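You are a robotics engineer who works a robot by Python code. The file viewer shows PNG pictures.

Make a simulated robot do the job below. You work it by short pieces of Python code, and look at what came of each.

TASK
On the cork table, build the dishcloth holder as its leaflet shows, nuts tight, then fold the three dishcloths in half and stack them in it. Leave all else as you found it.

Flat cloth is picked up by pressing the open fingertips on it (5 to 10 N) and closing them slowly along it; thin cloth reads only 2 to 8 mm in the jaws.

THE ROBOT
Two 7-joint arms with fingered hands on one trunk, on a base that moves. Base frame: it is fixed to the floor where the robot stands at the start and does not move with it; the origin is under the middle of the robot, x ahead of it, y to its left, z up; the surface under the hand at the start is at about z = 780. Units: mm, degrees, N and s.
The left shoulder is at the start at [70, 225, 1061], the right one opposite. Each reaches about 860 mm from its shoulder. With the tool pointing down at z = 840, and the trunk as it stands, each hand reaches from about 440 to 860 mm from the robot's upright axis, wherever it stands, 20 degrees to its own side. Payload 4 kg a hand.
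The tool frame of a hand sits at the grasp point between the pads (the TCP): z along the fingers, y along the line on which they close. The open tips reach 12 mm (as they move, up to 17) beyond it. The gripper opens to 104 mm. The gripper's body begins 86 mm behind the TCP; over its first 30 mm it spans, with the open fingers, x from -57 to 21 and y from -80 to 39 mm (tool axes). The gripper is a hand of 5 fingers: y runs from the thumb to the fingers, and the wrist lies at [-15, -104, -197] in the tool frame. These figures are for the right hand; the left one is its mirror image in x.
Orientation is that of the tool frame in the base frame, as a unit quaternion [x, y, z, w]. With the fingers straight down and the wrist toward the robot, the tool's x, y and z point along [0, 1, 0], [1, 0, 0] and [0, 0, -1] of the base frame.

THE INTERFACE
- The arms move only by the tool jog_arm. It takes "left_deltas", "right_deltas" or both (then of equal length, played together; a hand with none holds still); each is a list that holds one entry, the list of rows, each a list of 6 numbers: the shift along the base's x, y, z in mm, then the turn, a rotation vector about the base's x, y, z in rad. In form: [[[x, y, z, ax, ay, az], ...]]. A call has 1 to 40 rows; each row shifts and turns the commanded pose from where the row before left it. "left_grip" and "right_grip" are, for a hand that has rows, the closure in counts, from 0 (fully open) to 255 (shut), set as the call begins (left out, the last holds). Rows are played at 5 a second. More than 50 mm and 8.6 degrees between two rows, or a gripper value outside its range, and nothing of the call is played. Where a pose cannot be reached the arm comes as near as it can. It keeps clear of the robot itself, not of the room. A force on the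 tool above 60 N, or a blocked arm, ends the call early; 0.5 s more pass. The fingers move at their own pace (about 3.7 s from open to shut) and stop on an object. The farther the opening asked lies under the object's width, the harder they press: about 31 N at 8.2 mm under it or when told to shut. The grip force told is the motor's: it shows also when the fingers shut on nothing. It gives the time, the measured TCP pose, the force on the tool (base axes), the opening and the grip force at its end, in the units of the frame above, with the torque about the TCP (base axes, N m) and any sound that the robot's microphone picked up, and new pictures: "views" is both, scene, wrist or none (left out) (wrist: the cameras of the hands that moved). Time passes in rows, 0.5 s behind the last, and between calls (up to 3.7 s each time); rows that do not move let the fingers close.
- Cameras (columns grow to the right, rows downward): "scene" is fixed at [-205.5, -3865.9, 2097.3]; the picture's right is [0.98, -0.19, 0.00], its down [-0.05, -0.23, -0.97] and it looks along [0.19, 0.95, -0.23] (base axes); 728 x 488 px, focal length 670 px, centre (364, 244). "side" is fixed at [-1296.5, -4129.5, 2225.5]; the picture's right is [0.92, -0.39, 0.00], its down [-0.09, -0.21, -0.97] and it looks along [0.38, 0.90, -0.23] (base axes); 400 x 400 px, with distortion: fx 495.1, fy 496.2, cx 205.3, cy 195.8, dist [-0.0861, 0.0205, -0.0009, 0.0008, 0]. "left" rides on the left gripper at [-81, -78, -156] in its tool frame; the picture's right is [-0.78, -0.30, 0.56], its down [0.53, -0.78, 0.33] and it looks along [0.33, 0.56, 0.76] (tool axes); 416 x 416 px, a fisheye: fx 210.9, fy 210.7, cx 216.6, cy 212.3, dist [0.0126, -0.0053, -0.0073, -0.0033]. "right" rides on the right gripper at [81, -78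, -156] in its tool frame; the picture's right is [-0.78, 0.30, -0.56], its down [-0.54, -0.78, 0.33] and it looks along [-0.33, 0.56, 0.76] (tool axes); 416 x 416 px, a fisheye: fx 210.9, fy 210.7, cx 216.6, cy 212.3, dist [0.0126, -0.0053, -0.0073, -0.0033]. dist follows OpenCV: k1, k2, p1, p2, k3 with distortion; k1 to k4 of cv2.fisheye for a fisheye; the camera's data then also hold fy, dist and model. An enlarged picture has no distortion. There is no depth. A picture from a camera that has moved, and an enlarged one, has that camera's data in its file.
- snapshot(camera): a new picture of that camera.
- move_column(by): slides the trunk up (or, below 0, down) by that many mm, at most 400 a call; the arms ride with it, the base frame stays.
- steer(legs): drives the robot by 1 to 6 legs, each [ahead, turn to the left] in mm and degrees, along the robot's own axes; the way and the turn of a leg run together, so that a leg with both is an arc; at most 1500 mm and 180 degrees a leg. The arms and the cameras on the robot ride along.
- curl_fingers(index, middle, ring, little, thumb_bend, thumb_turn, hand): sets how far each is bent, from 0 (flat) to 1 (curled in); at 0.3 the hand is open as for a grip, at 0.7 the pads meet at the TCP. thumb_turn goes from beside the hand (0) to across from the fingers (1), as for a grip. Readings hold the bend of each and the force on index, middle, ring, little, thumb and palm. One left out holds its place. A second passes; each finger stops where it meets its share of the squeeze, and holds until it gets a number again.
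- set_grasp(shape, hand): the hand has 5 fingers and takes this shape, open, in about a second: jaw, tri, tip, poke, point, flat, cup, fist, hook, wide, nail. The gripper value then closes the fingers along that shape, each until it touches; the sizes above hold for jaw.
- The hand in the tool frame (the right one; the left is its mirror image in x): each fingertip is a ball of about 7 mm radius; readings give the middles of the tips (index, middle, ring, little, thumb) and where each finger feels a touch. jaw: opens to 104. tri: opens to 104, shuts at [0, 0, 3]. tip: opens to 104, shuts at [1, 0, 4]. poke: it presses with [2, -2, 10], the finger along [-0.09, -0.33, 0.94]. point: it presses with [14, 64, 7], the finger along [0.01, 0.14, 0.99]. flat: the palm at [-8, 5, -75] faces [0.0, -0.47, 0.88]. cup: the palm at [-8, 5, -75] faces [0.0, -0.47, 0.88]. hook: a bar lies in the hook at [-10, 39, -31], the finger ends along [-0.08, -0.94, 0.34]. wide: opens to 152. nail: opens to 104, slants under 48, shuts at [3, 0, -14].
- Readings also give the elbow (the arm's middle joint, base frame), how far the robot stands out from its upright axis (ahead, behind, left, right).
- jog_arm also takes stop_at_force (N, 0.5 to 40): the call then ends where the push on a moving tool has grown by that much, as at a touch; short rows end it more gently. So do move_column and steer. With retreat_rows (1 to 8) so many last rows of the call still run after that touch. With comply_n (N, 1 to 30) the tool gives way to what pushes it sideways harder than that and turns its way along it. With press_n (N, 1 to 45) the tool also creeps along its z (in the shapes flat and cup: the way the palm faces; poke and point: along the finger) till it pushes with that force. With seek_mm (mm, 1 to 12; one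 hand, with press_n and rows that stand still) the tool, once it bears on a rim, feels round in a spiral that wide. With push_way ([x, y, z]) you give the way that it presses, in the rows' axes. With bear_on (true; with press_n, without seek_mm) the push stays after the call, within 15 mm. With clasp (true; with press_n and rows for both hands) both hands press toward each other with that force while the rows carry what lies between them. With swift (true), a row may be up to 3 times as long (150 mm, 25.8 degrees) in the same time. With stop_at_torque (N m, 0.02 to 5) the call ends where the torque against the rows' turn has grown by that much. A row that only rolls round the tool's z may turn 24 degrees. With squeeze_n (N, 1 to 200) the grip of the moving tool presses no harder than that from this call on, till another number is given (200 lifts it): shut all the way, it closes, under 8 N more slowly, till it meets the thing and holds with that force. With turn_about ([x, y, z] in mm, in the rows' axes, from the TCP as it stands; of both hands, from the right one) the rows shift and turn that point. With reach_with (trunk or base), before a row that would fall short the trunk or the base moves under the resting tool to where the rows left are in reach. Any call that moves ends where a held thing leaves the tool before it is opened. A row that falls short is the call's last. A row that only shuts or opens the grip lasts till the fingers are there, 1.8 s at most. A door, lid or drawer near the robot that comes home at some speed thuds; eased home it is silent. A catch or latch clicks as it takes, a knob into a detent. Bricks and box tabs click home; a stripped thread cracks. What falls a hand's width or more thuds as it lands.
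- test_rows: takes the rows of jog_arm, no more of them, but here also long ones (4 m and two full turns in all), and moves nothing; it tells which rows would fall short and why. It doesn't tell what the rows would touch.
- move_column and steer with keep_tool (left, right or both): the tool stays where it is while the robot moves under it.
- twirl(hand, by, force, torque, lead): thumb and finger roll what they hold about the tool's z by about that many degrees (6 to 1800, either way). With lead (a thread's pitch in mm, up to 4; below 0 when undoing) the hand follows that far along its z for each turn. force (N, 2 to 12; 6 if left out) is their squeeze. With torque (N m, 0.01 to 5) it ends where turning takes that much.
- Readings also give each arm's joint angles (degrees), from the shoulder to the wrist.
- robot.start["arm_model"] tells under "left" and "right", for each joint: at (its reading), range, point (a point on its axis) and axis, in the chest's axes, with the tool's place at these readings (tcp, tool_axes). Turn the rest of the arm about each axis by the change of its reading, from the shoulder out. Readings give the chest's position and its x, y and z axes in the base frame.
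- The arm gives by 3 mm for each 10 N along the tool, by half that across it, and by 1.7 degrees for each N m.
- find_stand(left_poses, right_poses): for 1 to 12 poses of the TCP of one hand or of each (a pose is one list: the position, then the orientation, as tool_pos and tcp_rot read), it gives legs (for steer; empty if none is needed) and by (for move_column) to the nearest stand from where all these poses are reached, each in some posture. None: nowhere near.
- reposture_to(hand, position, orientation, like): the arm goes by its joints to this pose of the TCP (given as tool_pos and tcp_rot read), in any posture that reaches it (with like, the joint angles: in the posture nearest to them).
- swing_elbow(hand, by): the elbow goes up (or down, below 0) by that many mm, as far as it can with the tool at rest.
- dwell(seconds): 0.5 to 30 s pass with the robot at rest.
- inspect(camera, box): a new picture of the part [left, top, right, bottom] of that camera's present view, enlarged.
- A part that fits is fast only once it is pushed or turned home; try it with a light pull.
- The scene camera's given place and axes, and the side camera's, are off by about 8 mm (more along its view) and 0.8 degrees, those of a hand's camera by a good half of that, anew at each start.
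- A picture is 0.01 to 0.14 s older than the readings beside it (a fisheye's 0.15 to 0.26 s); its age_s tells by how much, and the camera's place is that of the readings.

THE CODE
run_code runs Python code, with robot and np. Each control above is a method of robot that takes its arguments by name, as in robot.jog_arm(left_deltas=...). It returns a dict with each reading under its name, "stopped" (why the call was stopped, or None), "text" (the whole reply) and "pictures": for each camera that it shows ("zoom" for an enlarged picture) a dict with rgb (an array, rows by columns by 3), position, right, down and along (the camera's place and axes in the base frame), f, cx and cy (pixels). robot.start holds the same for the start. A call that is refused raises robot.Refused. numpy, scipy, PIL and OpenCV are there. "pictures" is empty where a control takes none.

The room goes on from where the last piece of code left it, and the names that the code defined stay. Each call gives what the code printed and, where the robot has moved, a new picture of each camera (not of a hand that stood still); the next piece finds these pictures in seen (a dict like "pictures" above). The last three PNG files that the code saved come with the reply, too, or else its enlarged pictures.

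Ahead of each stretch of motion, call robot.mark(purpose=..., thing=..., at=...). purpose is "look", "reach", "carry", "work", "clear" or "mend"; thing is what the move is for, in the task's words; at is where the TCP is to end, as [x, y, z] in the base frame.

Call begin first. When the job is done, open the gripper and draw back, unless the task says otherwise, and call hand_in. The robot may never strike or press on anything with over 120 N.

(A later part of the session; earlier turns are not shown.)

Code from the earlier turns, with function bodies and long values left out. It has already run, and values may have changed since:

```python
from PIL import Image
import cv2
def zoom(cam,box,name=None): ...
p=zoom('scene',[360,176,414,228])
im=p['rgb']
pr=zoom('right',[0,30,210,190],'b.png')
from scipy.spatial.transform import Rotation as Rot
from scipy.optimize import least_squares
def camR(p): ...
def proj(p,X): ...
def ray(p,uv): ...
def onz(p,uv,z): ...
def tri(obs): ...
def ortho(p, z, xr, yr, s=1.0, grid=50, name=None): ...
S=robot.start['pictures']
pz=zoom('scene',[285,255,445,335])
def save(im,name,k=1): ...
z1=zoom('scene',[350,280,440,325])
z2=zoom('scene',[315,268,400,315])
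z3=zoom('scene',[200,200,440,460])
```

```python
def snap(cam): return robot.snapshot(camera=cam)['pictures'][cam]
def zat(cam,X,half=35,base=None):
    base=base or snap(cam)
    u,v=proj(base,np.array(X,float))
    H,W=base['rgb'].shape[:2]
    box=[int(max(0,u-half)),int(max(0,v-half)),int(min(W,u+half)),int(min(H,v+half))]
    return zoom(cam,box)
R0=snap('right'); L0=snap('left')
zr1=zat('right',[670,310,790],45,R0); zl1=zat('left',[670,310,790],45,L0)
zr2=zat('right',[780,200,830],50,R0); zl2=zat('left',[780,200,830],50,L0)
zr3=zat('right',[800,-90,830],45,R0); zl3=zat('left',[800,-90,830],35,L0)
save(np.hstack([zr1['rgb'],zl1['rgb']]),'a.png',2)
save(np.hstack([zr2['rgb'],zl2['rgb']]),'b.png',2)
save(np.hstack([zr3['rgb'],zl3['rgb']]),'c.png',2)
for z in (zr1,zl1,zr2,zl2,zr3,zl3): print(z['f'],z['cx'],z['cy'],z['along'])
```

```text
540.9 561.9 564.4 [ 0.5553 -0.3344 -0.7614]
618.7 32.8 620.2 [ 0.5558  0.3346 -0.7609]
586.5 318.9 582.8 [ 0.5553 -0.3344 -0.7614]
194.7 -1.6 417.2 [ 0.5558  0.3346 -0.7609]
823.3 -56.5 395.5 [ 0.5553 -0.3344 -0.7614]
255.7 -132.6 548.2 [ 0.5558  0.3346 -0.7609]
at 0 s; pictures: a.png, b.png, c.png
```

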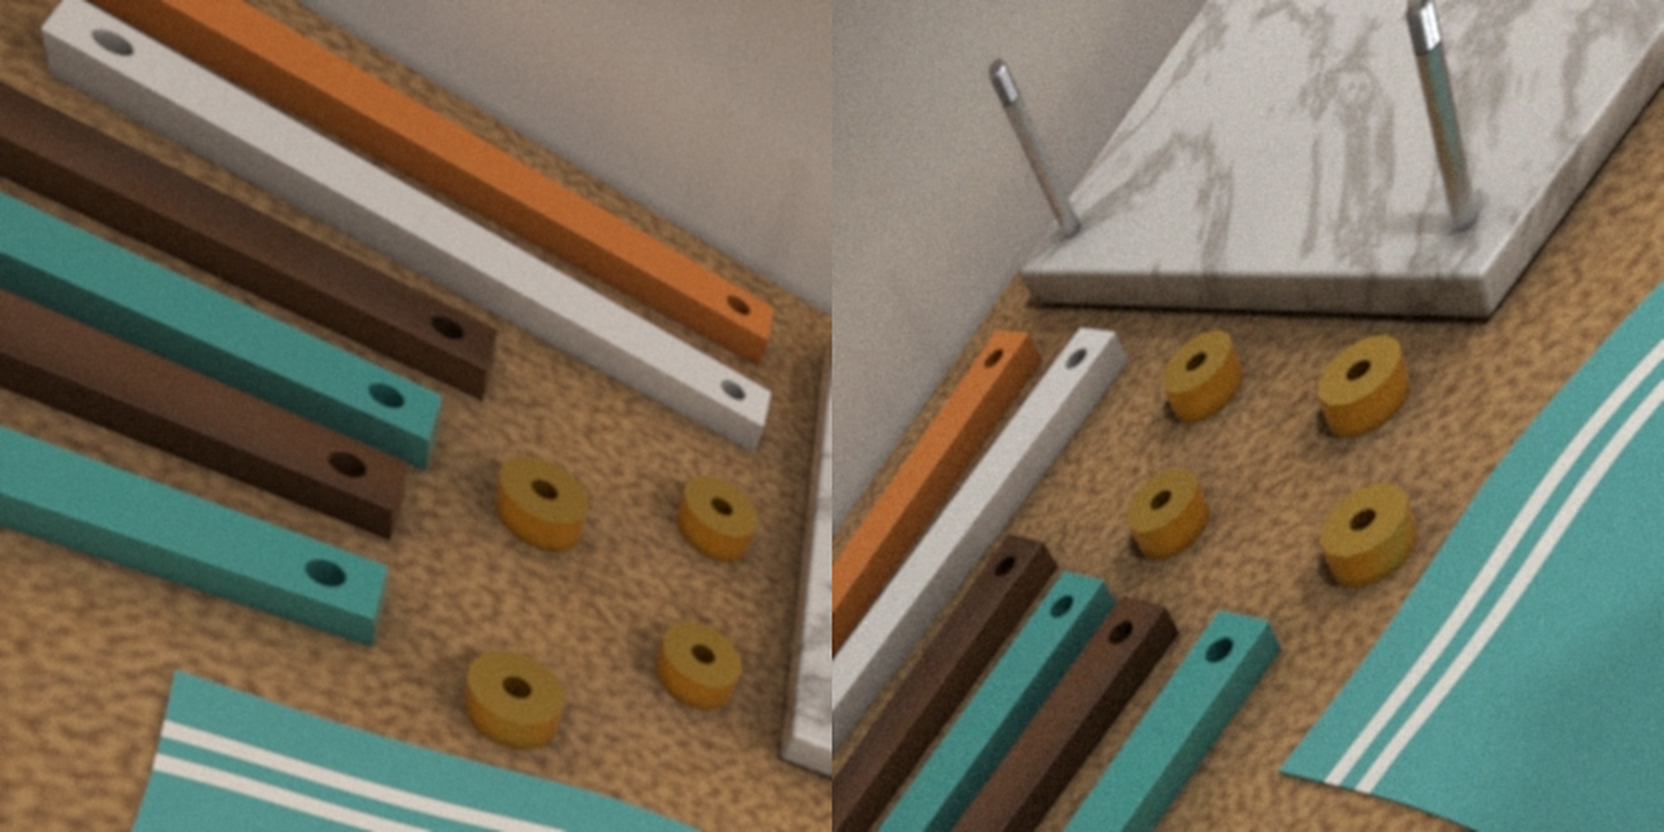

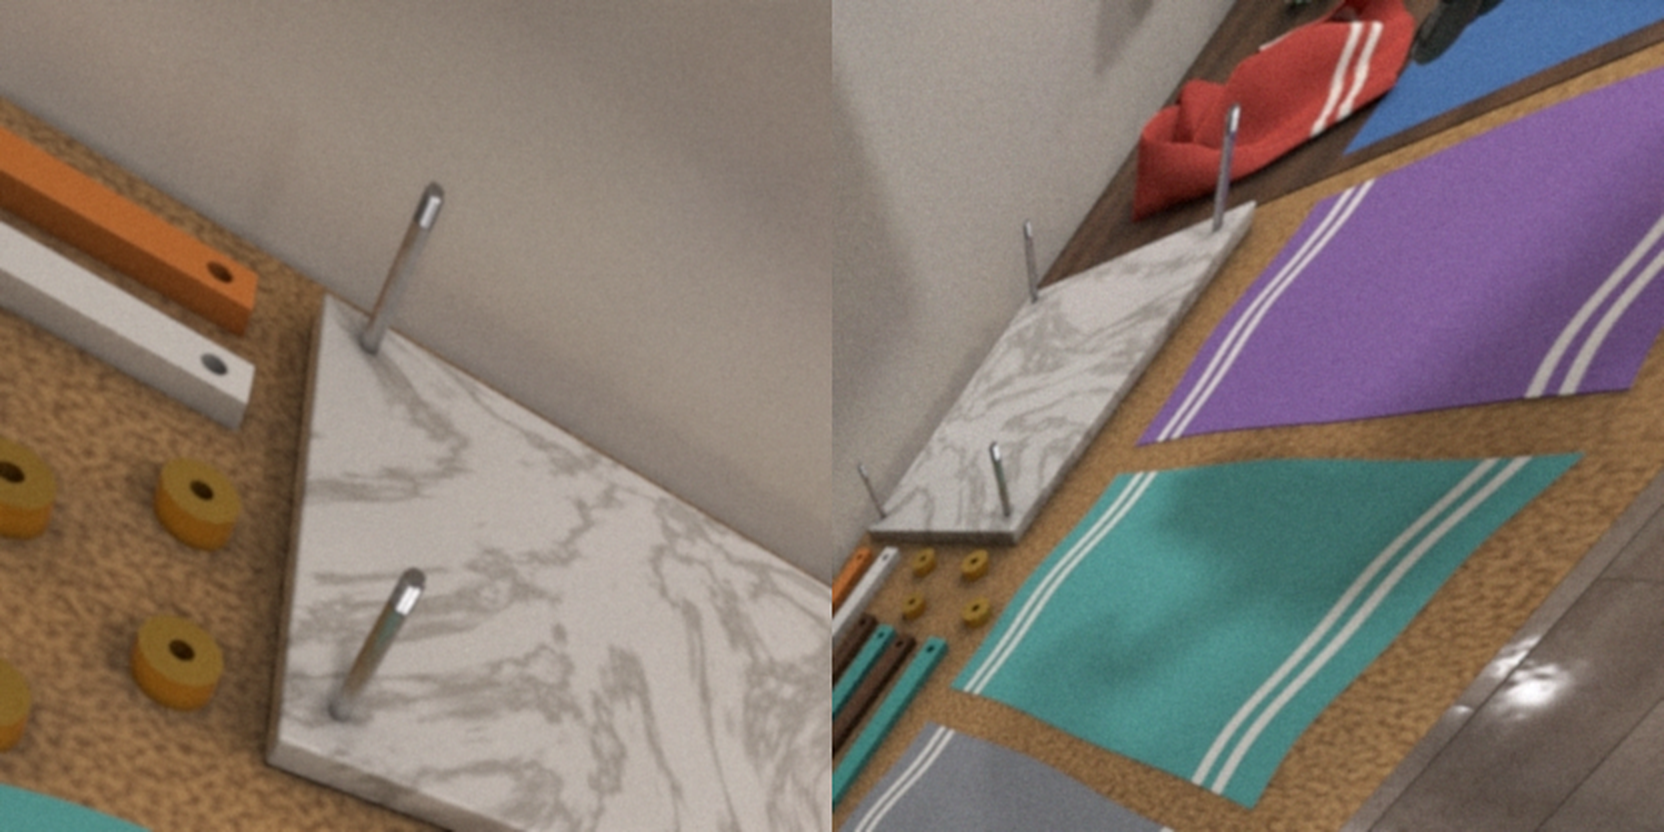

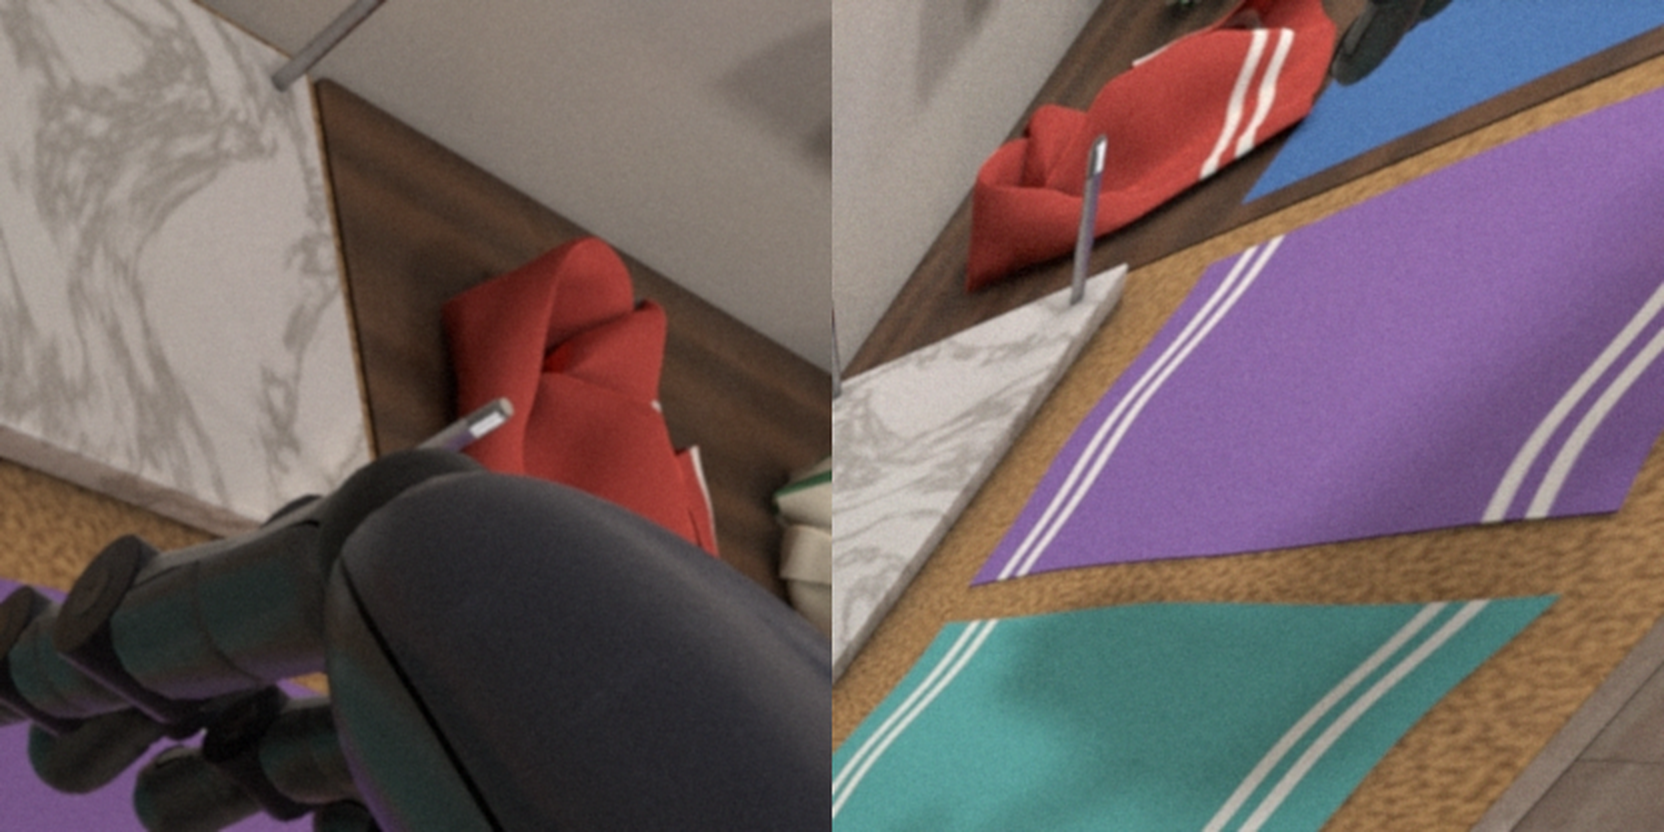

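```python
OBS=[]  # (cam, pic, name, uv)
def add(cam,p,d,k=2,off=(0,0)):
    for n,uv in d.items(): OBS.append((cam,p,n,((uv[0]-off[0])/k,(uv[1]-off[1])/k)))
add('right',zr1,dict(T1R=(325,572),B1R=(347,464),T2R=(386,395),B2R=(447,327),W1R=(733,390),O1R=(738,305),W1L=(112,42),N1=(517,687),N2=(703,654),N3=(544,489),N4=(721,506),CtFL=(176,670)))
add('left',zl1,dict(T1R=(1218,649),B1R=(1121,632),T2R=(1062,605),B2R=(1005,564),W1R=(1076,358),O1R=(994,358),N1=(1363,519),N2=(1358,370),N3=(1161,499),N4=(1196,361),CtFL=(1281,771),bNL=(1465,219),bFL=(1070,229),tFL=(998,63)),off=(832,0))
add('right',zr2,dict(W1R=(214,364),O1R=(220,272),N4=(201,490),N2=(181,650),bNL=(342,712),tNL=(414,577),bFL=(371,347),tFL=(434,187)))
add('left',zl2,dict(bNR=(1217,228),tNR=(1235,106),bFR=(1035,299),tFR=(1027,223),tNL=(995,445),CpFL=(1136,445),CpNL=(1630,388),CtNR=(1585,453),CtNL=(1255,808),CtFR=(1117,474),CgFR=(929,722)),off=(832,0))
add('right',zr3,dict(tNR=(508,406),bFR=(281,82)))
add('left',zl3,dict(bNR=(1076,299),tNR=(1101,138),CpFL=(970,585),CpNL=(1617,511),CtNR=(1560,596),CtFR=(946,623),CpFR=(1208,264)),off=(832,0))
add('scene',z1,dict(bNL=(379,354),tNL=(378,190),bFL=(767,270),tFL=(767,109),bNR=(876,562),tNR=(877,388),bFR=(1276,467),tFR=(1277,297),CpFR=(761,654),CpFL=(375,486),CpNR=(200,786),CtFR=(319,467)))
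add('scene',z2,dict(T1R=(715,456),B1R=(805,434),T2R=(885,421),W1R=(1219,445),O1R=(1320,420),W1L=(949,327),O1L=(1030,307),W2R=(883,301),O2R=(982,280),O2L=(711,177),W2L=(617,196),T1L=(257,273),B1L=(364,250),T2L=(440,238),B2L=(541,227),N1=(758,497),N2=(928,510),N3=(935,454),N4=(1086,475),CtFL=(587,488),CtFR=(937,655),CtNR=(347,774),CtNL=(14,600),CpNL=(415,801),CpFL=(993,673),CpFR=(1405,852),CgFR=(523,468),CgFL=(189,323)))
CAL={c:np.zeros(6) for c in ('left','right','scene','side')}
def corr(cam,p,cal=None):
    c=(cal or CAL)[cam]; q=dict(p); R=camR(p)
    R2=Rot.from_rotvec(c[:3]).as_matrix()@R
    q['right'],q['down'],q['along']=R2
    q['position']=np.array(p['position'],float)+R.T@c[3:]
    return q
names=sorted({o[2] for o in OBS})
def grp(n):
    if n[0] in 'TBWO': return 'slat'
    return {'N':'nut','b':'pb','t':'pt','C':'cloth'}[n[0]]
Z0=dict(slat=795,nut=795,pb=800,pt=870,cloth=782)
G=list(Z0)
P0={}
for n in names:
    o=[o for o in OBS if o[2]==n]; o=sorted(o,key=lambda o:o[0]=='scene')[0]
    P0[n]=onz(o[1],o[3],Z0[grp(n)])[:2]
def unpack(x):
    cal={c:x[6*i:6*i+6] for i,c in enumerate(('left','right','scene'))}
    z=dict(zip(G,x[18:23])); P={n:np.r_[x[23+2*i:25+2*i],z[grp(n)]] for i,n in enumerate(names)}
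    return cal,z,P
def res(x):
    cal,z,P=unpack(x); r=[]
    for cam,p,n,uv in OBS:
        w=1/0.5 if n[0] in 'TBWON' else 1/1.2
        r+=list((proj(corr(cam,p,cal),P[n])-uv)*w)
    for c in ('left','right'): r+=list(cal[c][:3]/np.radians(0.3))+list(cal[c][3:]/2.8)
    r+=list(cal['scene'][:3]/np.radians(0.5))+list(cal['scene'][3:]/np.array([6,6,15]))
    for a in ('NL','NR','FL','FR'): r+=list((P['b'+a][:2]-P['t'+a][:2])/0.3)
    r.append((z['cloth']-781)/3)
    return np.array(r)
x0=np.r_[np.zeros(18),[Z0[g] for g in G],np.concatenate([P0[n] for n in names])]
sol=least_squares(res,x0,loss='soft_l1',x_scale='jac')
cal,z,P=unpack(sol.x)
print({c:(np.degrees(v[:3]).round(2),v[3:].round(1)) for c,v in cal.items()},z)
print('rms',np.sqrt(np.mean(res(sol.x)**2)))
e=P['bNL']-P['bNR']; A=np.arctan2(-e[0],e[1]); print('plate angle',np.degrees(A))
for n in names: print(n,P[n].round(1), (Rot.from_euler('z',-np.radians(22.7)).apply(P[n])).round(1))
for a,b in [('bNL','bNR'),('bFL','bFR'),('bNL','bFL'),('bNR','bFR'),('T1L','T1R'),('B1L','B1R'),('T2L','T2R'),('B2L','B2R'),('W1L','W1R'),('O1L','O1R'),('W2L','W2R'),('O2L','O2R')]: print(a,b,np.linalg.norm(P[a]-P[b]).round(1))
CAL.update(cal)
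```

```text
{'left': (array([ 0.08, -0.26, -0.1 ]), array([-0.6, -1.3, -3.3])), 'right': (array([ 0.4 ,  0.31, -0.13]), array([-2.4,  0.4,  1. ])), 'scene': (array([-0.37, -0.28, -0.58]), array([ 2. , -1.9,  1. ]))} {'slat': np.float64(792.7033624780614), 'nut': np.float64(792.751332934665), 'pb': np.float64(797.6446841097618), 'pt': np.float64(865.5734567114968), 'cloth': np.float64(780.0036400318227)}
rms 0.4176376860912363
plate angle 23.019011821272112
B1L [510.2 650.2 792.7] [721.5 402.9 792.7]
B1R [636.  352.8 792.7] [722.9  80.  792.7]
B2L [587.5 667.5 792.7] [799.6 389.  792.7]
B2R [714.  371.  792.7] [801.9  66.7 792.7]
CgFL [430.  603.7 780. ] [629.7 391.  780. ]
CgFR [527.6 374.7 780. ] [631.4 142.1 780. ]
CpFL [652.1  80.3 780. ] [ 632.6 -177.6  780. ]
CpFR [ 749.9 -147.8  780. ] [ 634.8 -425.7  780. ]
CpNL [419.9 -15.  780. ] [ 381.6 -175.9  780. ]
CpNR [ 517.6 -243.8  780. ] [ 383.4 -424.6  780. ]
CtFL [547.  340.2 780. ] [636.  102.8 780. ]
CtFR [636.4 108.2 780. ] [ 628.9 -145.8  780. ]
CtNL [311.1 251.  780. ] [383.9 111.5 780. ]
CtNR [400.8  20.5 780. ] [ 377.7 -135.7  780. ]
N1 [601.8 275.6 792.8] [661.5  22.  792.8]
N2 [661.9 243.4 792.8] [704.6 -30.9 792.8]
N3 [679.7 314.4 792.8] [748.4  27.8 792.8]
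N4 [730.3 273.7 792.8] [779.4 -29.3 792.8]
O1L [759.7 504.9 792.7] [895.7 172.6 792.7]
O1R [836.  324.3 792.7] [896.4 -23.4 792.7]
O2L [671.  726.9 792.7] [899.6 411.6 792.7]
O2R [749.2 547.8 792.7] [902.5 216.3 792.7]
T1L [461.8 626.5 792.7] [667.8 399.7 792.7]
T1R [596.4 332.5 792.7] [678.5  76.6 792.7]
T2L [543.8 660.7 792.7] [756.6 399.7 792.7]
T2R [670.1 363.2 792.7] [758.4  76.4 792.7]
W1L [721.8 484.5 792.7] [852.8 168.5 792.7]
W1R [789.8 301.4 792.7] [845.  -26.7 792.7]
W2L [627.  706.9 792.7] [851.2 410.2 792.7]
W2R [703.5 527.1 792.7] [852.4 214.8 792.7]
bFL [858.7 268.9 797.6] [896.  -83.3 797.6]
bFR [985.1 -28.4 797.6] [ 897.8 -406.3  797.6]
bNL [679.1 192.5 797.6] [700.8 -84.5 797.6]
bNR [ 805.4 -104.9  797.6] [ 702.6 -407.5  797.6]
tFL [858.7 269.  865.6] [896.  -83.2 865.6]
tFR [985.1 -28.4 865.6] [ 897.8 -406.3  865.6]
tNL [679.  192.5 865.6] [700.7 -84.4 865.6]
tNR [ 805.4 -104.9  865.6] [ 702.5 -407.6  865.6]
bNL bNR 323.1
bFL bFR 323.1
bNL bFL 195.2
bNR bFR 195.3
T1L T1R 323.3
B1L B1R 322.9
T2L T2R 323.3
B2L B2R 322.3
W1L W1R 195.4
O1L O1R 196.0
W2L W2R 195.4
O2L O2R 195.3
at 0 s; pictures: none, as the robot has not moved
```

```python
ANG=np.radians(23.0)
RT=Rot.from_euler('z',ANG).as_matrix()   # table frame -> base
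def T2B(p): return np.asarray(p,float)@RT.T
def B2T(p): return np.asarray(p,float)@RT
PT={n:B2T(P[n]) for n in P}
def orthoT(cam,p,z,ur,vr,s=1.0,grid=50,name=None,marks=None):
    q=corr(cam,p)
    us=ur[1]-(np.arange(int((ur[1]-ur[0])*s))+0.5)/s; vs=vr[1]-(np.arange(int((vr[1]-vr[0])*s))+0.5)/s
    V,U=np.meshgrid(vs,us)
    uv=(proj(q,T2B(np.stack([U,V,np.full_like(U,z)],-1)))-0.5).astype(np.float32)
    im=cv2.remap(np.ascontiguousarray(p['rgb']),uv[...,0],uv[...,1],cv2.INTER_CUBIC)
    if grid:
        ov=im.copy()
        gu=np.arange(np.ceil(ur[0]/grid)*grid,ur[1],grid); gv=np.arange(np.ceil(vr[0]/grid)*grid,vr[1],grid)
        for x in gu: r=int((ur[1]-x)*s); cv2.line(ov,(0,r),(im.shape[1],r),(255,255,0),1)
        for y in gv: c=int((vr[1]-y)*s); cv2.line(ov,(c,0),(c,im.shape[0]),(255,255,0),1)
        im=cv2.addWeighted(im,0.7,ov,0.3,0)
        for x in gu: r=int((ur[1]-x)*s); cv2.putText(im,str(int(x)),(0,r-2),0,0.38,(255,255,255),1)
        for y in gv: c=int((vr[1]-y)*s); cv2.putText(im,str(int(y)),(c+2,10),0,0.38,(255,255,255),1)
    for m in (marks or []):
        cv2.drawMarker(im,(int((vr[1]-m[1])*s),int((ur[1]-m[0])*s)),(255,0,0),cv2.MARKER_CROSS,12,1)
    if name: save(im,name)
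    return im
orthoT('right',zr1,792.7,(630,930),(-80,180),4,10,'a.png')
z4=zoom('scene',[300,330,420,410]); save(z4['rgb'],'b.png',2)
z5=zoom('side',[150,130,280,260]); save(z5['rgb'],'c.png',2)
```

```text
at 0 s; pictures: a.png, b.png, c.png
```

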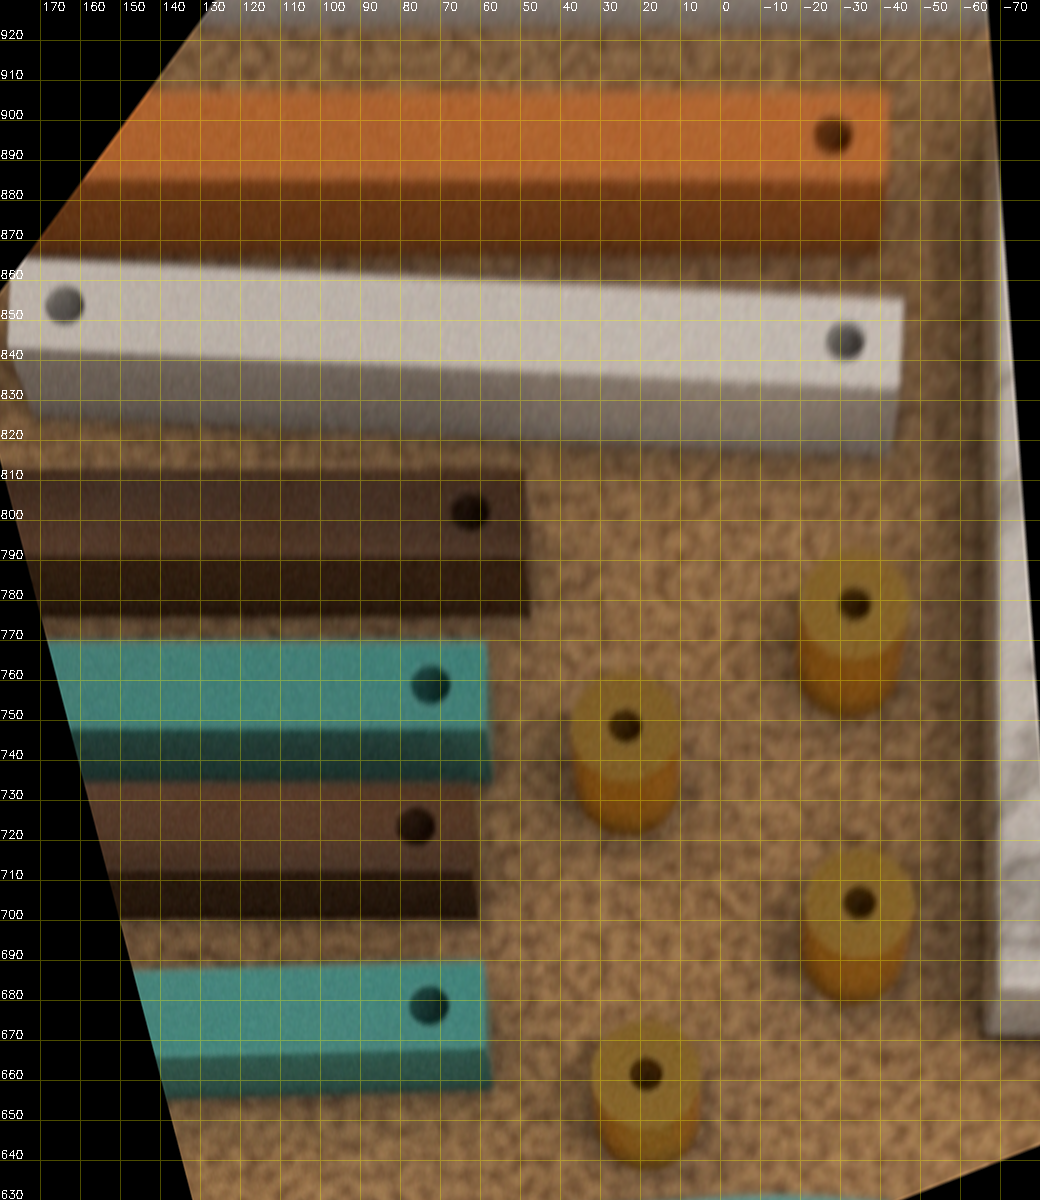

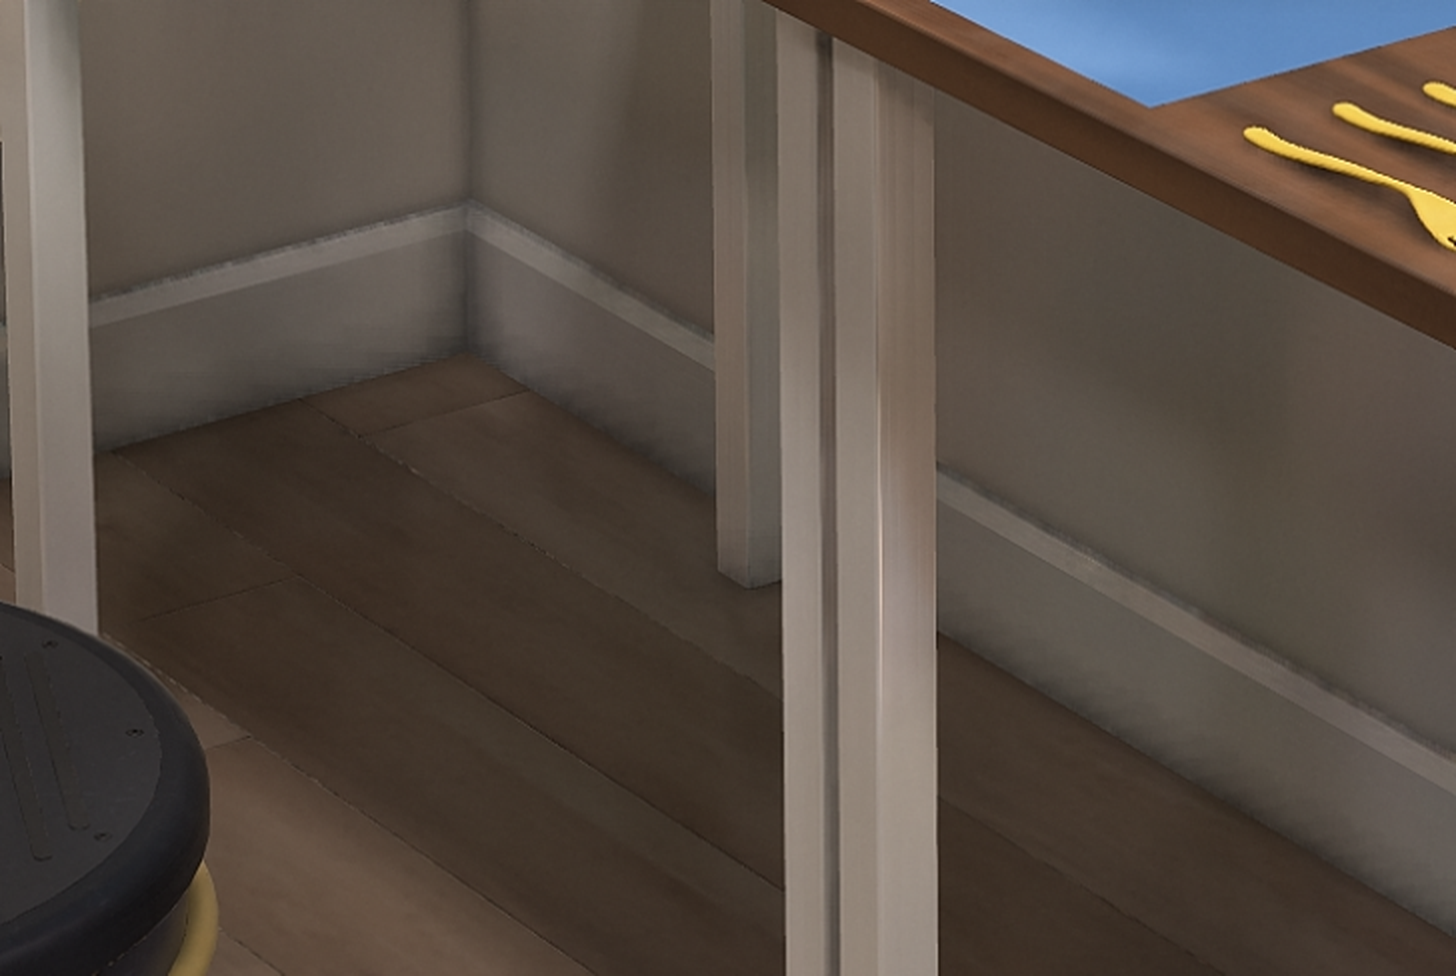

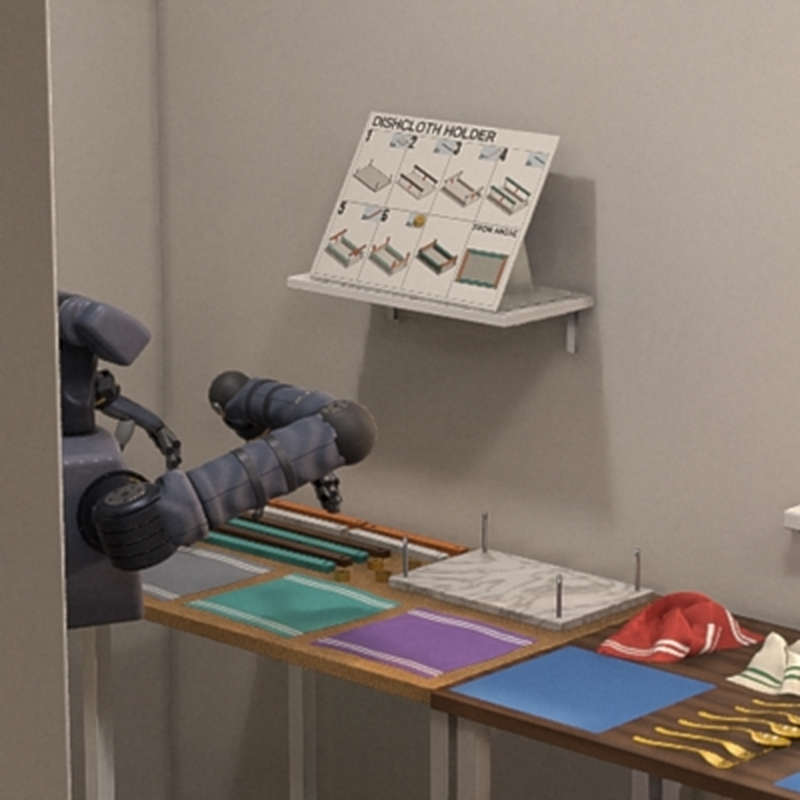

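```python
q=corr('scene',z4)
for uv in [(470,352),(700,485),(940,632),(1450,935),(110,450),(750,588)]:
    print(uv,B2T(onz(q,np.array(uv)/2,0)).round(0))
q=corr('scene',z3)
print('legs',[B2T(onz(q,np.array(uv)/2,0)).round(0) for uv in [(930,925),(905,907)]])
def onu(q,uv,u):
    d=B2T(ray(q,uv)); o=B2T(q['position']); return o+d*(u-o[0])/d[0]
def onv(q,uv,v):
    d=B2T(ray(q,uv)); o=B2T(q['position']); return o+d*(v-o[1])/d[1]
uw=B2T(onz(corr('scene',z4),(470,316),0))[0]+18
sb=onu(q,(1113/2,97/2),uw); print('shelf back right',sb)
sf=onv(q,(1010/2,113/2),sb[1]); print('front right',sf, 'front left',onu(q,(847/2,69/2),sf[0]),'bracket',onu(q,(1096/2,148/2),uw))
# chest front/bottom
def ony(q,uv,y):
    d=ray(q,uv); o=q['position']; return o+d*(y-o[1])/d[1]
print('chest',ony(q,(624/2,378/2),-130),ony(q,(515/2,386/2),-130),'base',ony(q,(718/2,740/2),0), 'col',ony(q,(505/2,500/2),-60))
print('table corner',B2T(onz(q,(882/2,465/2),780)),B2T(onz(q,(630/2,333/2),780)))
```

```text
(470, 352) [954. 755.   0.]
(700, 485) [958. 490.   0.]
(940, 632) [954. 226.   0.]
(1450, 935) [ 954. -260.    0.]
(110, 450) [683. 755.   0.]
(750, 588) [896. 345.   0.]
legs [array([ 406., -498.,    0.]), array([ 406., -429.,    0.])]
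shelf back right [ 971.98774046 -248.91064178 1241.81341345]
front right [ 753.47399535 -248.91064178 1241.9213263 ] front left [ 753.47399535  235.90137533 1240.93045727] bracket [ 971.98774046 -204.86560709 1145.36875592]
chest [ 125.60404956 -130.          896.10479511] [ -41.94406856 -130.          895.56155933] base [272.96394278   0.         209.94943996] col [-62.5530866  -60.         685.80011913]
table corner [ 346.71035237 -463.19353021  780.        ] [370.3636425  376.32257369 780.        ]
at 0 s; pictures: none, as the robot has not moved
```

```python
AM=robot.start['arm_model']
def fk(hand,qd,allp=False):
    m=AM[hand]; R=np.eye(3); t=np.zeros(3); pts=[]
    for i in range(7):
        a=np.array(m['axis'][i]); a/=np.linalg.norm(a); p=np.array(m['point'][i])
        pts.append(R@p+t)
        Ri=Rot.from_rotvec(a*np.radians(qd[i]-m['at'][i])).as_matrix()
        t=t+R@(p-Ri@p); R=R@Ri
    X=R@np.array(m['tcp'])+t; Rt=R@np.array(m['tool_axes']).T
    return (X,Rt,pts) if allp else (X,Rt)
RD=np.array([[0,1,0],[1,0,0],[0,0,-1.]]).T
def Rdown(yawT,tilt=0):   # yaw in table frame (deg): 0 = fingers' y along +u
    return Rot.from_euler('z',ANG+np.radians(yawT)).as_matrix()@RD@Rot.from_euler('x',tilt,degrees=True).as_matrix()
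def ik(hand,X,R,chest,head,q0):
    Rc=Rot.from_euler('z',head,degrees=True).as_matrix()
    Xc=Rc.T@(np.array(X)-chest); Rr=Rc.T@R
    rg=np.array(AM[hand]['range']); mid=rg.mean(1); hw=(rg[:,1]-rg[:,0])/2
    def f(q):
        x,r=fk(hand,q)
        return np.r_[x-Xc,Rot.from_matrix(r@Rr.T).as_rotvec()*300,0.5*((q-mid)/hw)**3]
    s=least_squares(f,np.clip(q0,rg[:,0]+1,rg[:,1]-1),bounds=(rg[:,0],rg[:,1]),max_nfev=60)
    x,r,pts=fk(hand,s.x,True)
    return s.x,np.linalg.norm(s.fun[:6]),np.min(hw-abs(s.x-mid)),Rc@pts[3]+chest
tg={'B2':((800,225,794),0),'B1':((722,238,794),0),'T1':((673,235,794),0),'O2':((901,312,794),0),'O1':((896,70,794),0),
    'far':((897,-249,812),0),'farhi':((897,-249,900),0),'near':((702,-249,812),0),'Lside':((799,-88,825),-90),'Rside':((799,-411,825),-90),'Rsidehi':((799,-411,900),-90),
    'nut':((704,-34,794),-20),'pFR':((897,-411,870),-50),'pNR':((702,-411,870),-60),'pFL':((897,-88,870),-20)}
for d in (200,240,280):
    print('drive',d); q=np.array(AM['left']['at'])
    for k,(p,y) in tg.items():
        q,e,mg,el=ik('left',T2B(p),Rdown(y),np.array([d,0,1061.]),0,q)
        print(' ',k,q.round(0),round(e,1),round(mg),B2T(el).round(0))
poses=[list(T2B(p))+list(Rot.from_matrix(Rdown(y)).as_quat()) for k,(p,y) in tg.items() if k in ('B2','T1','O2','O1','far','farhi','near','Lside','Rside','Rsidehi','pFR','nut')]
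print(robot.find_stand(left_poses=[[float(a) for a in p] for p in poses])['text'])
```

```text
drive 200
  B2 [ 32.  99. -51. 112.  57. -44.  58.] 0.0 32 [ 457.  407. 1099.]
  B1 [ 43. 111. -70. 126.  49. -38.  67.] 0.0 18 [ 399.  416. 1141.]
  T1 [ 47. 118. -78. 135.  42. -38.  74.] 0.0 9 [ 365.  417. 1157.]
  O2 [ 35.  86. -43.  80.  75. -46.  22.] 0.0 61 [ 496.  390. 1038.]
  O1 [ 57.  64. -58.  95.  46. -70.  55.] 0.0 45 [579. 311. 981.]
  far [ 82.  17. -84.  62.  46. -77.  73.] 0.0 38 [ 659.   47. 1016.]
  farhi [ 90.  17. -83.  63.  52. -83.  69.] 0.0 32 [ 662.   46. 1064.]
  near [  95.   19. -105.  103.   56.  -88.  111.] 0.0 27 [ 664.   60. 1084.]
  Lside [  94.   55. -103.   88.  118.  -52.  -45.] 0.0 44 [ 627.  259. 1071.]
  Rside [ 83.  -4. -77.  29.  98. -61. -41.] 0.0 19 [ 621.  -64. 1025.]
  Rsidehi [ 88.  -4. -69.  29.  92. -69. -38.] 0.0 19 [ 621.  -66. 1057.]
  nut [ 63.  67. -75. 132.  41. -75.  71.] 0.0 12 [ 573.  324. 1000.]
  pFR [ 89. -14. -75.   7.  80. -53.  -8.] 14.5 5 [ 590. -111. 1063.]
  pNR [ 84.   7. -80.  76.  62. -66.  34.] 0.0 30 [ 648.   -5. 1029.]
  pFL [ 82.  48. -77.  88.  59. -69.  45.] 0.0 46 [ 642.  225. 1033.]
drive 240
  B2 [ 38. 106. -62. 118.  55. -39.  61.] 0.0 26 [ 464.  397. 1125.]
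  B1 [ 47. 118. -78. 131.  46. -34.  69.] 0.0 13 [ 401.  401. 1158.]
  T1 [ 48. 125. -84. 139.  37. -32.  76.] 0.0 5 [ 367.  395. 1177.]
  O2 [ 33.  95. -51.  87.  80. -38.  25.] 0.0 52 [ 505.  388. 1079.]
  O1 [ 51.  70. -54. 104.  46. -70.  59.] 0.0 40 [592. 323. 987.]
  far [ 84.  22. -89.  76.  48. -80.  81.] 0.0 35 [ 701.   62. 1027.]
  farhi [ 95.  22. -92.  76.  58. -83.  79.] 0.0 32 [ 702.   63. 1089.]
  near [  98.   19. -108.  111.   58.  -90.  119.] 0.0 25 [ 699.   46. 1099.]
  Lside [  98.   60. -107.   99.  116.  -48.  -40.] 0.0 40 [ 646.  271. 1080.]
  Rside [ 87.   7. -92.  53. 105. -52. -27.] 0.0 30 [ 684.  -25. 1043.]
  Rsidehi [ 87.   6. -75.  53.  93. -65. -24.] 0.0 29 [ 683.  -29. 1049.]
  nut [ 59.  71. -74. 140.  38. -77.  75.] 0.0 4 [ 593.  326. 1003.]
  pFR [ 86.  -1. -75.  36.  69. -59.  11.] 0.0 22 [ 666.  -66. 1043.]
  pNR [ 86.  11. -84.  87.  62. -66.  43.] 0.0 34 [ 691.   -5. 1043.]
  pFL [ 82.  54. -79.  98.  59. -71.  50.] 0.0 44 [ 665.  238. 1037.]
drive 280
  B2 [ 43. 112. -71. 123.  52. -35.  64.] 0.0 21 [ 467.  385. 1145.]
  B1 [ 48. 125. -84. 134.  41. -29.  71.] 0.0 10 [ 404.  379. 1178.]
  T1 [ 45. 132. -89. 141.  26. -26.  82.] 0.0 3 [ 376.  365. 1206.]
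  O2 [ 34. 103. -59.  93.  83. -31.  26.] 0.0 44 [ 516.  379. 1114.]
  O1 [ 42.  75. -48. 113.  46. -70.  62.] 0.0 31 [602. 331. 998.]
  far [ 78.  26. -82.  87.  43. -87.  83.] 0.0 28 [ 735.   71. 1003.]
  farhi [ 95.  27. -90.  88.  57. -88.  84.] 0.0 27 [ 740.   72. 1085.]
  near [ 100.   18. -110.  119.   60.  -92.  126.] 0.0 23 [ 734.   27. 1109.]
  Lside [ 101.   66. -110.  108.  112.  -47.  -36.] 0.0 36 [ 663.  281. 1082.]
  Rside [ 87.  13. -92.  68.  97. -50. -16.] 0.0 36 [ 731.   -8. 1042.]
  Rsidehi [ 85.  12. -75.  68.  89. -65. -13.] 0.0 35 [ 729.  -13. 1040.]
  nut [ 124.   65. -147.  144.   37.  -62.   97.] 14.8 0 [ 649.  288. 1131.]
  pFR [  96.    8. -102.   57.   85.  -50.   27.] 0.0 31 [ 721.  -36. 1093.]
  pNR [ 89.  12. -88.  96.  61. -67.  52.] 0.0 35 [ 731.  -10. 1058.]
  pFL [ 84.  59. -81. 108.  58. -72.  55.] 0.0 36 [ 688.  249. 1045.]
legs: [[225.0, 0.0], [0.0, -30.0]]
by: 100.0
at 0 s; pictures: scene, side
```

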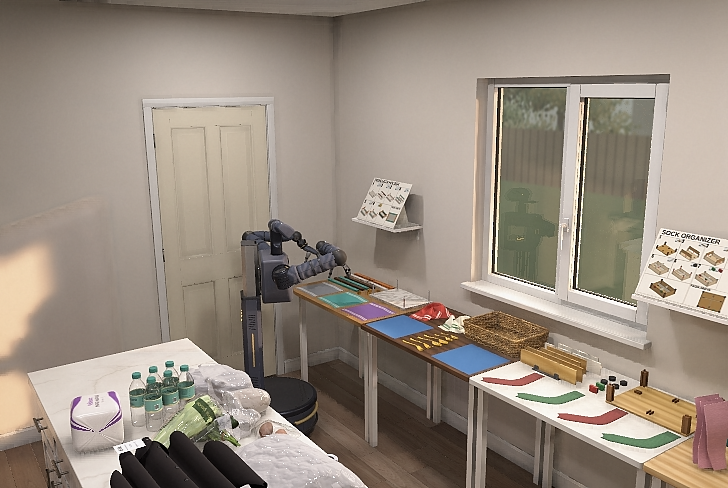

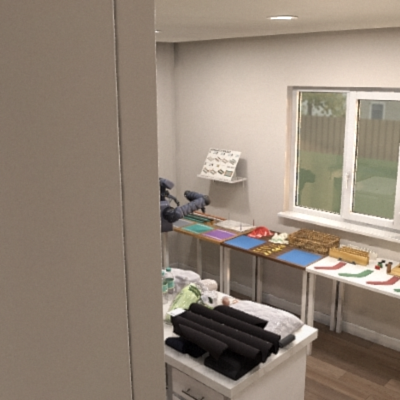

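```python
def mark(purpose,thing,atT=None,atB=None):
    at=T2B(atT) if atT is not None else np.array(atB,float)
    robot.mark(purpose=purpose,thing=thing,at=[float(round(a,1)) for a in at])
mark('reach','brown slat',atB=[542,467,947])
r=robot.steer(legs=[[220,0]])
print(r['text'])
LAST=r
```

```text
time_s: 1.8
left_tool_pos: [542.5, 467.5, 947.5]
left_tcp_rot: [0.707, 0.707, 0.001, 0.001]
left_wrist_force: [-0.4, 0.5, 0.7]
left_ft_torque: [-0.05, 0.09, -0.01]
left_finger_gap: 103.6
left_grasp_force: 0.0
left_shape: jaw
left_bend: [0.3, 0.3, 0.3, 0.3, 0.3, 0.97]
left_finger forces: [0.0, 0.0, 0.1, 0.1, 0.1, 0.0]
left_fingertips: [[-6.2, 57.9, 2.9], [11.0, 59.3, 4.2], [28.6, 60.4, 0.3], [43.1, 57.2, -18.3], [-0.3, -59.3, 1.6]]
left_joint angles: [65.0, 126.8, -59.5, 129.8, 102.4, -51.4, 8.7]
left_elbow: [129.0, 500.0, 1148.0]
right_tool_pos: [653.6, 80.7, 969.1]
right_tcp_rot: [0.707, 0.707, 0.001, 0.001]
right_wrist_force: [0.0, 1.1, 0.4]
right_ft_torque: [-0.15, -0.07, -0.1]
right_finger_gap: 103.6
right_grasp_force: 0.0
right_shape: jaw
right_bend: [0.3, 0.3, 0.3, 0.3, 0.3, 0.97]
right_finger forces: [0.0, 0.1, 0.0, 0.0, 0.1, 0.0]
right_fingertips: [[6.1, 58.4, 2.3], [-10.8, 59.5, 4.4], [-28.0, 59.0, 0.0], [-43.4, 57.1, -18.8], [0.2, -59.1, 2.0]]
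right_joint angles: [108.9, 6.2, -87.3, 109.4, -106.8, 96.5, -78.2]
right_elbow: [604.0, -241.0, 1169.0]
trunk travel left (down, up): [-556.0, 384.0]
robot x, y, heading: [218.2, -0.7, -0.1]
stands out: [510.0, 270.0, 570.0, 310.0]
chest position: [220.0, 0.3, 1061.4]
chest axes: [[1.0, 0.0001, 0.0017], [-0.0001, 1.0, -0.0002], [-0.0017, 0.0002, 1.0]]
at 2 s; pictures: scene, right, left, side
```

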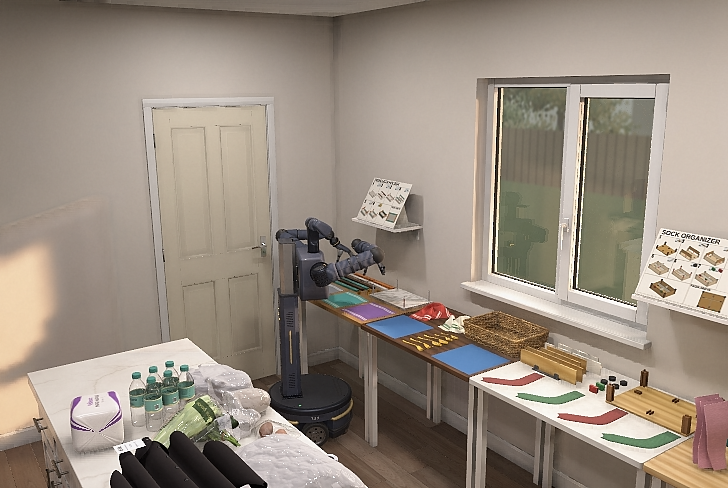

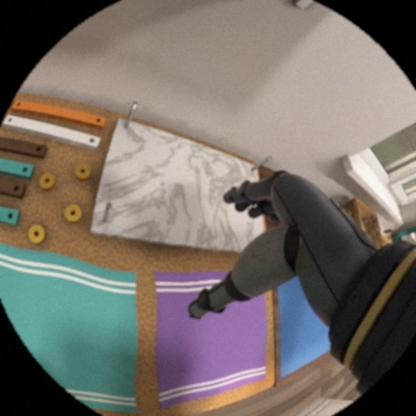

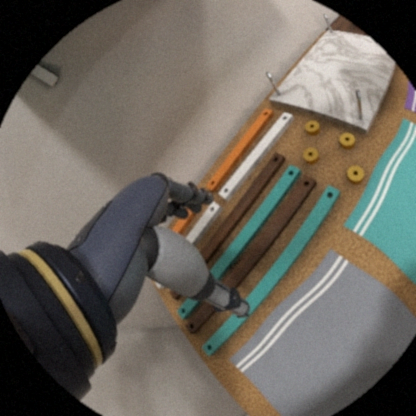

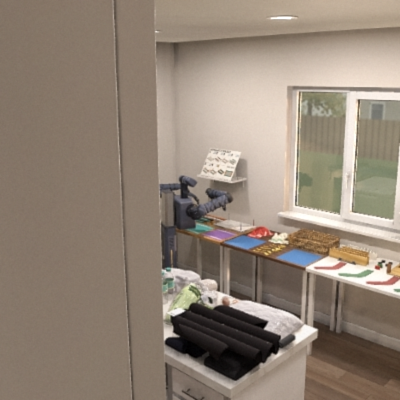

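```python
from scipy import ndimage as ndi
def patch(cam,p,C,e1,e2,hw,hh,s):
    q=corr(cam,p)
    a=(np.arange(int(2*hw*s))+0.5)/s-hw; b=(np.arange(int(2*hh*s))+0.5)/s-hh
    Aa,Bb=np.meshgrid(a,b)
    X=C+Aa[...,None]*e1+Bb[...,None]*e2
    uv=(proj(q,X)-0.5).astype(np.float32)
    return cv2.remap(np.ascontiguousarray(p['rgb']),uv[...,0],uv[...,1],cv2.INTER_CUBIC)
E1=T2B([0,-1,0]); E2=T2B([-1,0,0])
def findhole(cam,p,C,rad=4.8,search=6,s=6,hw=14):
    im=patch(cam,p,C,E1,E2,hw,hw,s)
    g=ndi.gaussian_filter(im.astype(float).sum(2),1.5); g=np.log(g+10)
    th=np.linspace(0,2*np.pi,60,endpoint=False)
    def score(c):
        def ring(r): return ndi.map_coordinates(g,[(c[1]+hw+r*np.sin(th))*s-0.5,(c[0]+hw+r*np.cos(th))*s-0.5],order=1,mode='nearest')
        d=ring(rad+0.7)-ring(rad-0.7)
        return np.mean(np.sign(d)*np.sqrt(abs(d)))
    best=max(((score((a,b)),a,b) for a in np.arange(-search,search+.1,0.75) for b in np.arange(-search,search+.1,0.75)))
    from scipy.optimize import minimize
    c=minimize(lambda c:-score(c),best[1:],method='Nelder-Mead',options=dict(xatol=0.01,initial_simplex=np.array(best[1:])+np.array([[0,0],[.4,0],[0,.4]]))).x
    X=C+c[0]*E1+c[1]*E2
    vis=im.copy(); cv2.circle(vis,(int(((c[0]+hw)*s-.5)*16),int(((c[1]+hw)*s-.5)*16)),int(rad*s*16),(0,255,0),1,cv2.LINE_AA,4)
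    return proj(corr(cam,p),X),X,score(c),vis
def montage(ims,labels=None,n=8):
    h=max(i.shape[0] for i in ims); w=max(i.shape[1] for i in ims)
    rows=(len(ims)+n-1)//n; M=np.zeros((rows*h,min(n,len(ims))*w,3),np.uint8)
    for k,i in enumerate(ims):
        i=i.copy()
        if labels: cv2.putText(i,labels[k],(2,12),0,0.42,(255,255,0),1)
        M[k//n*h:k//n*h+i.shape[0],k%n*w:k%n*w+i.shape[1]]=i
    return M
def inview(cam,base,X,m=12):
    u,v=proj(corr(cam,base),X); H,W=base['rgb'].shape[:2]
    return m<u<W-m and m<v<H-m and (cam not in('left','right') or np.hypot(u-base['cx'],v-base['cy'])<208)
def holes(cam,pts,half=18,base=None,**kw):
    base=base or snap(cam); out={}; ims=[]; lab=[]
    for n,X in pts.items():
        if not inview(cam,base,X): continue
        p=zat(cam,X,half,corr(cam,base))
        uv,X2,sc,vis=findhole(cam,p,X,4.0 if n[0]=='N' else 4.8,**kw)
        out[n]=(p,uv,X2,sc); ims.append(vis); lab.append(f'{cam[0]} {n} {sc:.2f}')
        print(cam,n,B2T(X2).round(1),B2T(X2-X).round(1)[:2],round(sc,2))
    return out,ims,lab
HP={n:P[n] for n in P if n[0] in 'TBWON'}
hl,i1,l1=holes('left',HP); hr,i2,l2=holes('right',HP)
save(montage(i1+i2,l1+l2),'a.png')
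def postpatch(cam,base,Xb,ztop,s=8):
    C=np.array([Xb[0],Xb[1],(Xb[2]+ztop)/2])
    p=zat(cam,C,30,corr(cam,base))
    d=C-corr(cam,p)['position']; e1=np.array([d[1],-d[0],0]); e1/=np.linalg.norm(e1)
    return p,C,e1,patch(cam,p,C,e1,np.array([0,0,-1.]),14,46,s)
ims=[];lab=[];PP={}
for cam in ('left','right'):
    base=snap(cam)
    for a in ('NL','FL','NR','FR'):
        if inview(cam,base,P['t'+a]):
            PP[cam,a]=postpatch(cam,base,P['b'+a],P['t'+a][2]); im=PP[cam,a][3].copy()
            for c in (80,144): im[::8,c]=(0,255,0)
            im[96,::4]=(0,255,0); im[640,::4]=(0,255,0)
            ims.append(im); lab.append(cam+a)
save(montage(ims,lab),'b.png')
```

```text
left B1L [721.3 399.3 792.7] [-2.3  0.2] 1.05
left B1R [722.1  76.8 792.7] [-1.2  0.6] 0.86
left B2L [799.8 386.4 792.7] [-1.8  1.5] 0.45
left B2R [801.1  63.3 792.7] [-1.1  0.7] 1.02
left N1 [659.9  19.3 792.8] [-1.6  0.7] 0.97
left N2 [703.3 -34.6 792.8] [-1.1 -0. ] 0.98
left N3 [747.4  24.1 792.8] [-1.1  0.3] 0.91
left N4 [778.3 -33.4 792.8] [-0.9 -0. ] 0.95
left O1L [895.4 168.1 792.7] [-1.2  0.2] 0.86
left O1R [896.3 -28.  792.7] [0.1 0.1] 0.91
left O2L [896.4 406.8 792.7] [-5.3 -0.1] 0.39
left O2R [909.5 206.5 792.7] [ 5.9 -5. ] 0.19
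left T1L [667.5 395.7 792.7] [-2.4 -0.6] 1.0
left T1R [677.2  73.5 792.7] [-1.7  0.5] 0.97
left T2L [756.6 395.7 792.7] [-2.1 -0. ] 0.92
left T2R [757.6  73.2 792.7] [-1.2  0.7] 0.95
left W1L [852.5 164.8 792.7] [-1.2  0.8] 0.83
left W1R [844.3 -31.  792.7] [-0.5  0.1] 0.87
left W2L [856.4 412.1 792.7] [3.  6.3] 0.36
left W2R [851.8 210.8 792.7] [-1.7  0.5] 0.81
right B1R [721.8  77.7 792.7] [-1.5  1.5] 0.86
right B2R [801.1  64.2 792.7] [-1.1  1.7] 0.95
right N1 [659.4  19.8 792.8] [-2.2  1.2] 1.0
right N2 [702.5 -33.8 792.8] [-2.   0.7] 0.93
right N3 [747.   25.1 792.8] [-1.5  1.3] 0.77
right N4 [778.  -32.4 792.8] [-1.2  1. ] 0.78
right O1R [896.4 -27.  792.7] [0.1 1.1] 0.88
right T2R [757.4  73.9 792.7] [-1.3  1.5] 0.9
right W1R [844.2 -30.2 792.7] [-0.7  0.9] 0.86
at 2 s; pictures: a.png, b.png
```

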